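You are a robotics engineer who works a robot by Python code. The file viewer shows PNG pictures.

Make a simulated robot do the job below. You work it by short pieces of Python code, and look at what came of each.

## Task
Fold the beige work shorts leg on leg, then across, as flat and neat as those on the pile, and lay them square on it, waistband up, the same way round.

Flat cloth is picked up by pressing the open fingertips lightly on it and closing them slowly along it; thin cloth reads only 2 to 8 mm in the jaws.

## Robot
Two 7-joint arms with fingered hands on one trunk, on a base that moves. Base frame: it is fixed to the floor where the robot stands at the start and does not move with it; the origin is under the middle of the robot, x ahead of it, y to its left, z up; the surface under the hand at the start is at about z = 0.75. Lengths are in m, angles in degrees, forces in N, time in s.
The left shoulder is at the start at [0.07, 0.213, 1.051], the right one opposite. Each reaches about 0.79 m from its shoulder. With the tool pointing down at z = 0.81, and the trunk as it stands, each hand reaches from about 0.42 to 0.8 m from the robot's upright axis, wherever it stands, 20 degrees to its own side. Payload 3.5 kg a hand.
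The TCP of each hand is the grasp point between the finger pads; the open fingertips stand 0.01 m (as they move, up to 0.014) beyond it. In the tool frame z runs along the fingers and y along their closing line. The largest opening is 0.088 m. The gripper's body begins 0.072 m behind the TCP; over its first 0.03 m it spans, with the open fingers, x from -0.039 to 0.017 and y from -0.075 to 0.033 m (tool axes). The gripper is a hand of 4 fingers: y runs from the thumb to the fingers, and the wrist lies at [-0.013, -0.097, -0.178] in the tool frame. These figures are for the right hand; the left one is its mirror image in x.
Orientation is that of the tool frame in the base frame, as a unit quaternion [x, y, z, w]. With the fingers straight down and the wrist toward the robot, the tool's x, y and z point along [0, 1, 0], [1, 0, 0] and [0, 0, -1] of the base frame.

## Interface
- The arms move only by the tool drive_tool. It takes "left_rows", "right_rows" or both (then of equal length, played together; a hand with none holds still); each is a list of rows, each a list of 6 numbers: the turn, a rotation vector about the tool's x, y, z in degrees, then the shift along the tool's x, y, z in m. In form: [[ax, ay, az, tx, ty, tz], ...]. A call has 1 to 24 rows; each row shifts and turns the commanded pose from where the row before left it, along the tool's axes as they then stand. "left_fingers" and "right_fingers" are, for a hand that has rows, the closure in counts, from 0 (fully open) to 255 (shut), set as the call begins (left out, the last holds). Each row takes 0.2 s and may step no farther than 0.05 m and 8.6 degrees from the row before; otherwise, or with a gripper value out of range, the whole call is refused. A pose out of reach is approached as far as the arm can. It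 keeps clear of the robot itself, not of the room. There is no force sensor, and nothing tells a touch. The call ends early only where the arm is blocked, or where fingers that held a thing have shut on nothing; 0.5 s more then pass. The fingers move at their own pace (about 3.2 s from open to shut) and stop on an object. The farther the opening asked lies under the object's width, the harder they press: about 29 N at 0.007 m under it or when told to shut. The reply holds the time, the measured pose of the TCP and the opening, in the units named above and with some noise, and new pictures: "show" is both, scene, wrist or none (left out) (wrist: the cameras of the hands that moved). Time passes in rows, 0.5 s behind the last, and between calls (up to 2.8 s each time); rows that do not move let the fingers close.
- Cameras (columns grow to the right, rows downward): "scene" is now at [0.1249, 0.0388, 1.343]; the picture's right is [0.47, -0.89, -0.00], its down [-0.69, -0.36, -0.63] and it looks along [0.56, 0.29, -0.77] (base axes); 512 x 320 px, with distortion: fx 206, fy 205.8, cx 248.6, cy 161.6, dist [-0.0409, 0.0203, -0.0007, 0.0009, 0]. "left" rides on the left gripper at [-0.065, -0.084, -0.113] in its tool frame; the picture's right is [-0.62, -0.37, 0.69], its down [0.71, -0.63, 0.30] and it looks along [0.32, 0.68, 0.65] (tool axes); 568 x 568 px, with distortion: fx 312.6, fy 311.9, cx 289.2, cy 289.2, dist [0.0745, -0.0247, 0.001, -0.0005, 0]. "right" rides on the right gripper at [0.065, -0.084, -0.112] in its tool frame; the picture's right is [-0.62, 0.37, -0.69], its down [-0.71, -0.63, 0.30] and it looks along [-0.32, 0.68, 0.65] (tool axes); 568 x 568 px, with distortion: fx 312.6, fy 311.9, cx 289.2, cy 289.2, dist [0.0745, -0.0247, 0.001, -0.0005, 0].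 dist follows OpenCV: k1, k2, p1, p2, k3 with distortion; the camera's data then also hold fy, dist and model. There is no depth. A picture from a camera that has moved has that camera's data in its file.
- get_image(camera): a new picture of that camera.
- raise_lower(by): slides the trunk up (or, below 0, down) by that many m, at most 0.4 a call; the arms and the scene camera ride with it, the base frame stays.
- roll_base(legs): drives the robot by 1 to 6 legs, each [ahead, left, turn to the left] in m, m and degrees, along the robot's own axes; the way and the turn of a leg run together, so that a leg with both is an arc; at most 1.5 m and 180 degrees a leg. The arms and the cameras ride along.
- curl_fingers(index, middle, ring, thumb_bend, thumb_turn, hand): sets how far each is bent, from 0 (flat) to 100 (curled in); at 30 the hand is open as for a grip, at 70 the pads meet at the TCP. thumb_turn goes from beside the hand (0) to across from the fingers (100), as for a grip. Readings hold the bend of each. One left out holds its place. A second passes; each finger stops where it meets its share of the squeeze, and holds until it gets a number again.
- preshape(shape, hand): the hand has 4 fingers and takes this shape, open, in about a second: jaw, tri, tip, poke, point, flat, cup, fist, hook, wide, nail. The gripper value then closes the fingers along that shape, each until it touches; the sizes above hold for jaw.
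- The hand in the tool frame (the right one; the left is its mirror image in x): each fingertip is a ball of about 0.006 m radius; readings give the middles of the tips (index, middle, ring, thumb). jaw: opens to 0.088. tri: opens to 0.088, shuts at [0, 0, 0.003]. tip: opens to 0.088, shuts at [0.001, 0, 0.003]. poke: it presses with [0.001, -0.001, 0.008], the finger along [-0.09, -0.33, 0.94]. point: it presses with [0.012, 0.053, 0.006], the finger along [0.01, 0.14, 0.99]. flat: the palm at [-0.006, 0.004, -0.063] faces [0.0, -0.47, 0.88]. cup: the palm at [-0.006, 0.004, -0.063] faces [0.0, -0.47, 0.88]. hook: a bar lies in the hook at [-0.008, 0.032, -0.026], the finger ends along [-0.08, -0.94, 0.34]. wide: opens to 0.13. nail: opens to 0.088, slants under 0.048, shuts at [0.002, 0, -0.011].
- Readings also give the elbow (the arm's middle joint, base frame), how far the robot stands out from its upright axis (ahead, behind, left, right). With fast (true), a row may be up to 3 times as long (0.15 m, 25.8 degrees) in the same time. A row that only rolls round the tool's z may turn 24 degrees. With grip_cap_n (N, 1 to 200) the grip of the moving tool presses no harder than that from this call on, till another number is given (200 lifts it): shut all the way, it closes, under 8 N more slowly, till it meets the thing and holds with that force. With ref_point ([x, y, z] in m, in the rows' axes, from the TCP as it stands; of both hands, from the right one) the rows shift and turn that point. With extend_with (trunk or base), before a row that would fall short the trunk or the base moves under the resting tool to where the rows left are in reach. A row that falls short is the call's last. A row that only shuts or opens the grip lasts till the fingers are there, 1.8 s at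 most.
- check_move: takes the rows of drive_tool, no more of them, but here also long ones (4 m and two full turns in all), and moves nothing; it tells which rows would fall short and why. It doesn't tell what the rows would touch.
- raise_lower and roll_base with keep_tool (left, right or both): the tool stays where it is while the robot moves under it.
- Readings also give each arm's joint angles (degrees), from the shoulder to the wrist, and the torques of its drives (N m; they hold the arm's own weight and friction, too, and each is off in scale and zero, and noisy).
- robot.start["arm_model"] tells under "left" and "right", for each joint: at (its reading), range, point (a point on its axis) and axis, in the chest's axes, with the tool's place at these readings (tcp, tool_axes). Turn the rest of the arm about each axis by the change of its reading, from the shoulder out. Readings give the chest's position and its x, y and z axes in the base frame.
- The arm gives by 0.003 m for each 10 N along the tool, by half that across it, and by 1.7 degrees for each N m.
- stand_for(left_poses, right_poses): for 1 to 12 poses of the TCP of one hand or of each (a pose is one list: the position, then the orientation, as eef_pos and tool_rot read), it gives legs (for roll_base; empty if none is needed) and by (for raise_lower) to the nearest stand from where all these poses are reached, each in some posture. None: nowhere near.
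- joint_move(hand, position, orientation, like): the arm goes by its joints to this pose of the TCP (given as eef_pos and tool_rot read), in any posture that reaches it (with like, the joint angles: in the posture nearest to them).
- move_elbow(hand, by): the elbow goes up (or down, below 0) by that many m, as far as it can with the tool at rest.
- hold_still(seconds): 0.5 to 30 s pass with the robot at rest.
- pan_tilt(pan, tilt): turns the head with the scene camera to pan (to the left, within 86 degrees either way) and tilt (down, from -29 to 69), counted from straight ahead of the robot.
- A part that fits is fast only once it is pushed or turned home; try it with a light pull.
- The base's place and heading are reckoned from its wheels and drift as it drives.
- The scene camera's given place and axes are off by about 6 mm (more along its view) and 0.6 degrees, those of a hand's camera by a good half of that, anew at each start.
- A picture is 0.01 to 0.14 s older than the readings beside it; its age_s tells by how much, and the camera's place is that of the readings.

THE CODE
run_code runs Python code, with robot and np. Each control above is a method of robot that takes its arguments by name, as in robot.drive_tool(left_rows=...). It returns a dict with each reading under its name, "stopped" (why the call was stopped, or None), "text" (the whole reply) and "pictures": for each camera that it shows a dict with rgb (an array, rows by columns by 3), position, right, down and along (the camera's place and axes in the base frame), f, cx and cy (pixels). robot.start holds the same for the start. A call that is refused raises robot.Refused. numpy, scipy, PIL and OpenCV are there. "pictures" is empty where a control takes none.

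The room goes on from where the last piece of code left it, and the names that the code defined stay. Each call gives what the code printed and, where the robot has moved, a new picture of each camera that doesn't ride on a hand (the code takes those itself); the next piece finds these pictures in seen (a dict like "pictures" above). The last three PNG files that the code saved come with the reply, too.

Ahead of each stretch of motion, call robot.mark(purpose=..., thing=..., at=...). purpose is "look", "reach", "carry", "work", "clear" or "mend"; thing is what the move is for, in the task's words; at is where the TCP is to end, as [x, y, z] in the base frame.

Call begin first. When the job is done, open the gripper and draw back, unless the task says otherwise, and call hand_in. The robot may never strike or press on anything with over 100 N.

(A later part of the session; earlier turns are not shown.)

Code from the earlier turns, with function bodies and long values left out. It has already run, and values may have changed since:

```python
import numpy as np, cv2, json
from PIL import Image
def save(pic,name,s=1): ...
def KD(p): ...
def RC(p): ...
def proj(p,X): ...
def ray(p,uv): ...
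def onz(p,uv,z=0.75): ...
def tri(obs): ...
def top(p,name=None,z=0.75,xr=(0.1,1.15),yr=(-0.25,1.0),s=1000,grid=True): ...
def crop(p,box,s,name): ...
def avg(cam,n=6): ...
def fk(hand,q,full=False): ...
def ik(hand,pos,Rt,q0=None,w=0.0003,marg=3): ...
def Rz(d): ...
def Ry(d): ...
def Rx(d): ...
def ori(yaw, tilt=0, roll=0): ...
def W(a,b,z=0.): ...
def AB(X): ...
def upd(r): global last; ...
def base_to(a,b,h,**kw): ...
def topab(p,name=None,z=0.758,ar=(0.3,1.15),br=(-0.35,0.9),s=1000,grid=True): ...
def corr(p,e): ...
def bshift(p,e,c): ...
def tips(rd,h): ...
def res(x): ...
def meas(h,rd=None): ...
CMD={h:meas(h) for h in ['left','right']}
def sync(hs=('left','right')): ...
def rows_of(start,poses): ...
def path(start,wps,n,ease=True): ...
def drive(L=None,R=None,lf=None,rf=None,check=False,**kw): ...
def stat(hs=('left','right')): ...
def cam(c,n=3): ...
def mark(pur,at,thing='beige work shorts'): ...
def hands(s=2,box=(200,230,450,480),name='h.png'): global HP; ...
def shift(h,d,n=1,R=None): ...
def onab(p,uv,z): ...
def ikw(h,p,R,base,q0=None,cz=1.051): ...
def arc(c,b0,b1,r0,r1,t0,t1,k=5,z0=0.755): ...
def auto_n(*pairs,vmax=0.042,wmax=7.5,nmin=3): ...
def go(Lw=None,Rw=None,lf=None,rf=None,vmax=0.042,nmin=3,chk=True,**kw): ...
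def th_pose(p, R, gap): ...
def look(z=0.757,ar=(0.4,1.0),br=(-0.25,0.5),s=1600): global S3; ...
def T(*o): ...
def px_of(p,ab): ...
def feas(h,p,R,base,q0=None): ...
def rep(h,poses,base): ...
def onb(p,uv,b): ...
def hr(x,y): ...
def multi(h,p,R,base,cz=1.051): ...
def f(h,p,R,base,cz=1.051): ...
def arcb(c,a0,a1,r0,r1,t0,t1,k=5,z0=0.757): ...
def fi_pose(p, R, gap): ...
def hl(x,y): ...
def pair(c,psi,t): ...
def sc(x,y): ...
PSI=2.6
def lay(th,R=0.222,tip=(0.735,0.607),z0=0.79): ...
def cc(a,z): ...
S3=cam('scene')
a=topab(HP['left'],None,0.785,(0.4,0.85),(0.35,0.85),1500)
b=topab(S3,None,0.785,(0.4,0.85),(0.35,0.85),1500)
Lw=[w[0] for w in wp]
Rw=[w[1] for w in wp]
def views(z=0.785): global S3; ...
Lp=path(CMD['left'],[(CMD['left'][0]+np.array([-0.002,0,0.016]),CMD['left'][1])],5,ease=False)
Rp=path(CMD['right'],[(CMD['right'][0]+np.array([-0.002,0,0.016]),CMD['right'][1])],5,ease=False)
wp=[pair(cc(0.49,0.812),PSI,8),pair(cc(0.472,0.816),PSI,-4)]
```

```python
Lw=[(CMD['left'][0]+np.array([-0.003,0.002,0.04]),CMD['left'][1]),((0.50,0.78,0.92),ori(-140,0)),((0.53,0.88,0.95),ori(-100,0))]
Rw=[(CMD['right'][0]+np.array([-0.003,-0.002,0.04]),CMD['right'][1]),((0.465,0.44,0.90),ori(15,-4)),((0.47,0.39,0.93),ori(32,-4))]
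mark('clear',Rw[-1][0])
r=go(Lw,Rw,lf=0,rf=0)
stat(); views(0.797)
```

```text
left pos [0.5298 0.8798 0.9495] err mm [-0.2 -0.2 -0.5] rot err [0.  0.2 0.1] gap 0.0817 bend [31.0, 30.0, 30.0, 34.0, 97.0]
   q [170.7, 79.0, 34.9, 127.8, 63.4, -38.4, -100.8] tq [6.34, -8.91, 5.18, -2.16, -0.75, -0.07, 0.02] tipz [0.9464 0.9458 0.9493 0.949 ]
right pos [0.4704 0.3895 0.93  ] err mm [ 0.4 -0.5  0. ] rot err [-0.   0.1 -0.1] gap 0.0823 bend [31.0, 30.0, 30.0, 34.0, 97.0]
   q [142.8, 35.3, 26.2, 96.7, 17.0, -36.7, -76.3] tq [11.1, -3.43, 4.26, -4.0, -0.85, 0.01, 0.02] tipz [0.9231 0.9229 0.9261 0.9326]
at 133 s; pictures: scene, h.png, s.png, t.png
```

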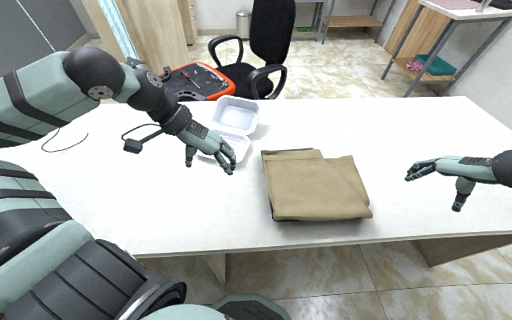

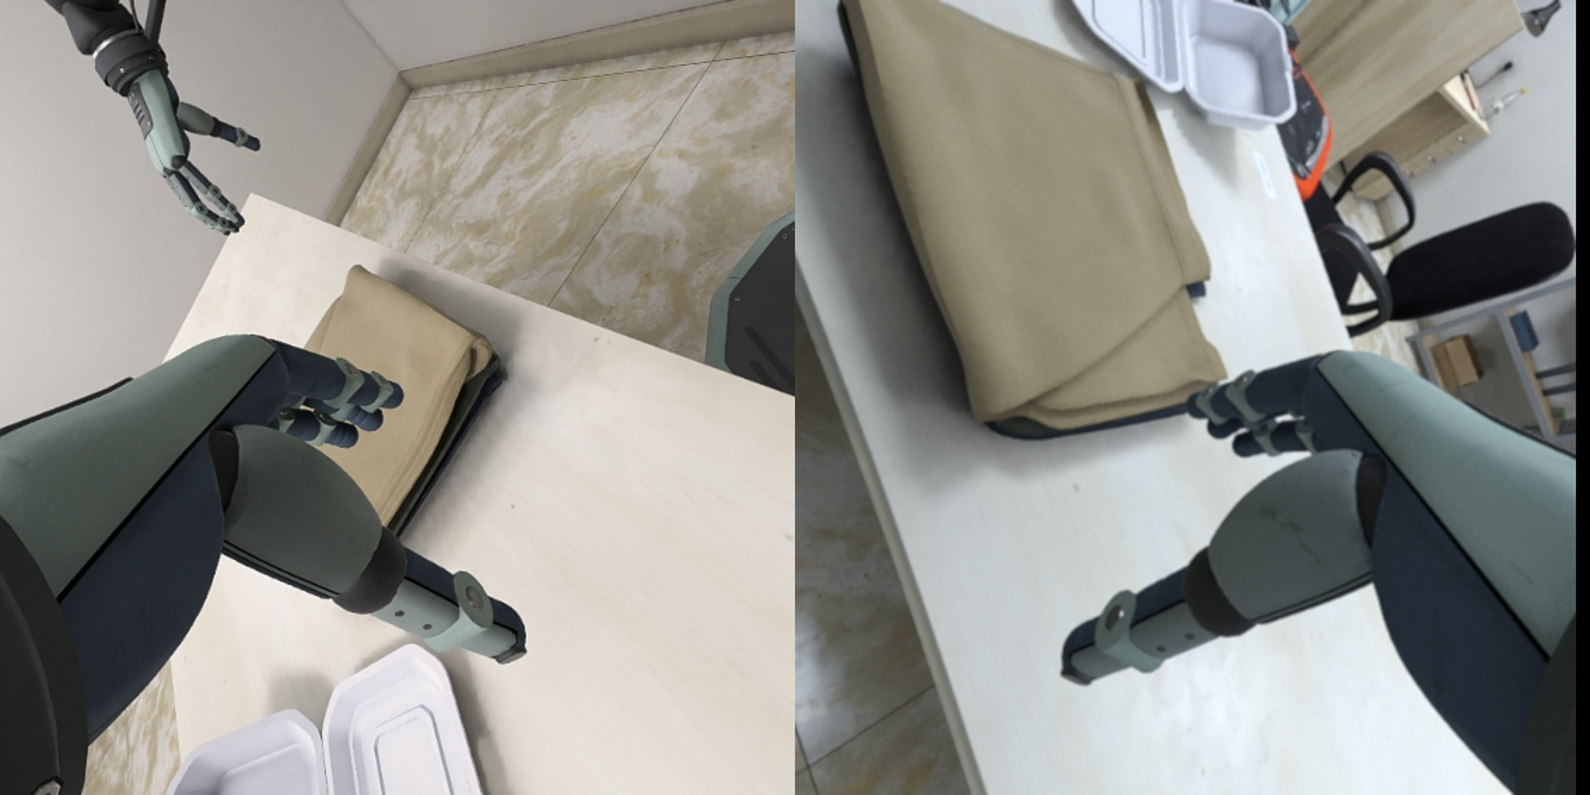

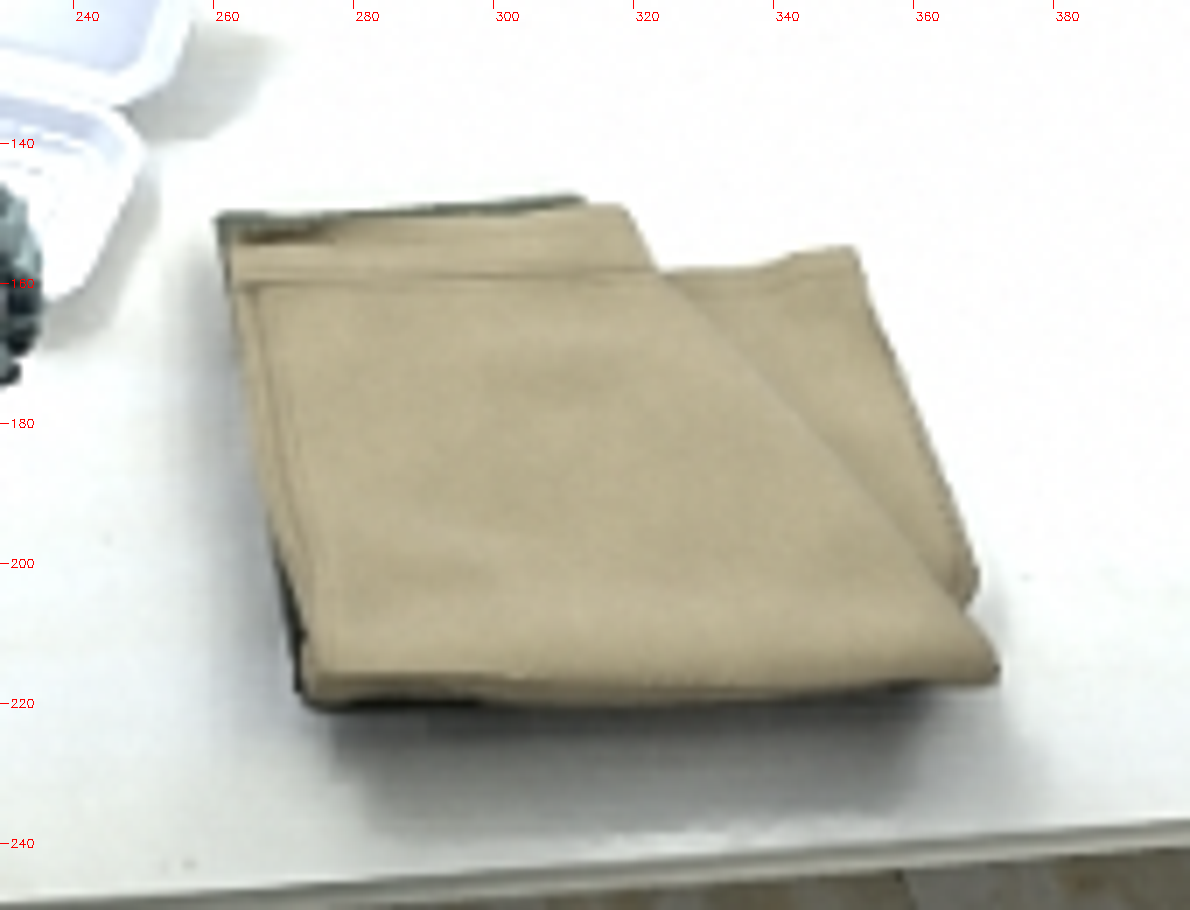

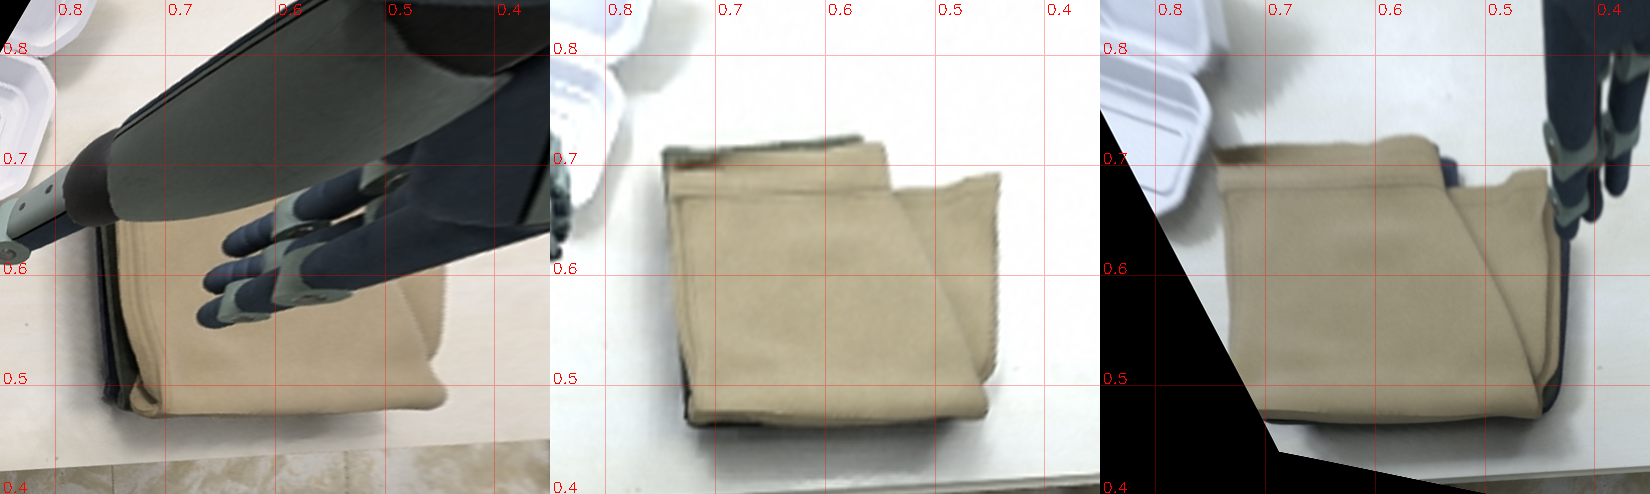

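```python
crop(HP['right'],(20,0,340,330),3,'a.png'); crop(HP['left'],(210,170,390,390),4,'b.png')
def s7(x,y): return (230+(x+.5)/7-.5,120+(y+.5)/7-.5)
print('fold right',T((HP['left'],hl(355,265)),(HP['right'],hr(985,420)),(S3,s7(998,675))))
print('fold left',T((HP['left'],hl(487,338)),(S3,s7(310,682))))
print('waist right',T((HP['right'],hr(1209,277)),(S3,s7(626,206))))
print('waist left',T((HP['right'],hr(1143,80)),(S3,s7(230,240))))
print('band/side',T((HP['right'],hr(1184,286)),(S3,s7(660,273))))
print('hem corner',T((HP['right'],hr(1226,377)),(S3,s7(853,247))))
print('green near-left',T((HP['left'],hl(499,356)),(S3,s7(305,708))))
```

```text
fold right (array([0.4774, 0.4494, 0.7934]), array([0.0043, 0.0012, 0.0031]))
fold left (array([0.47  , 0.7224, 0.8038]), array([0., 0.]))
waist right (array([0.7195, 0.5453, 0.7962]), array([0.0002, 0.0002]))
waist left (array([0.702 , 0.7402, 0.8005]), array([0.0056, 0.0056]))
band/side (array([0.6804, 0.5365, 0.7934]), array([0.0011, 0.0011]))
hem corner (array([0.688 , 0.444 , 0.8018]), array([0.0002, 0.0002]))
green near-left (array([0.4743, 0.7202, 0.7747]), array([0.0025, 0.0025]))
at 133 s; pictures: a.png, b.png
```

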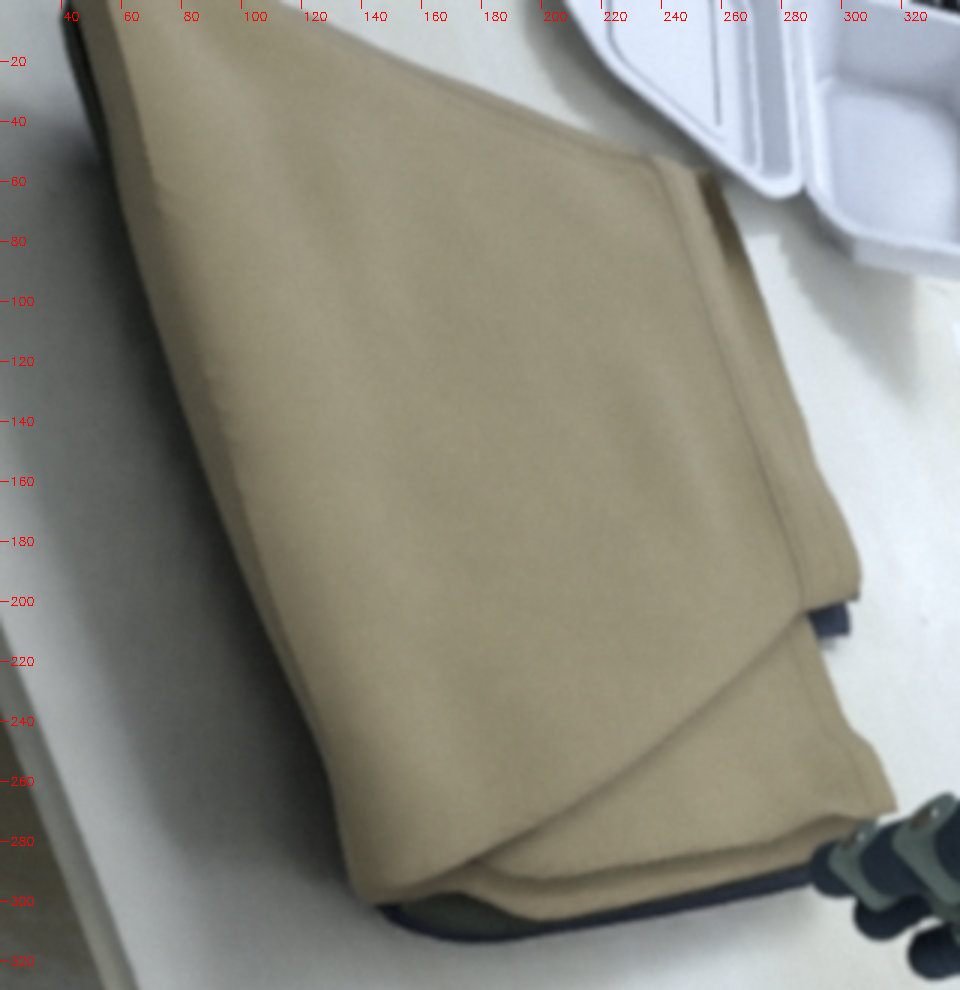

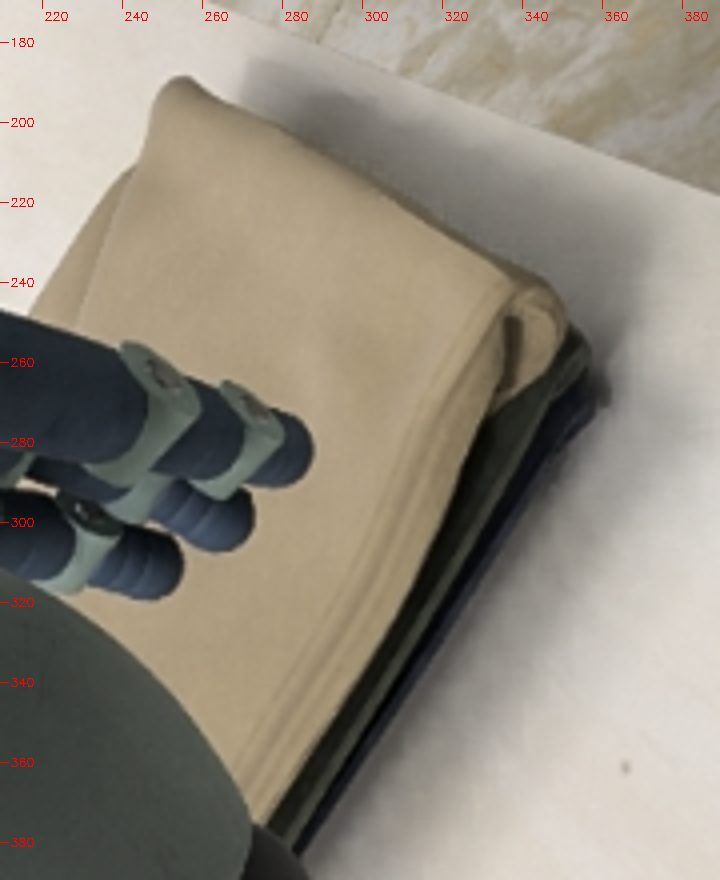

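Request:
hand_in()

```text
Handed in.
```

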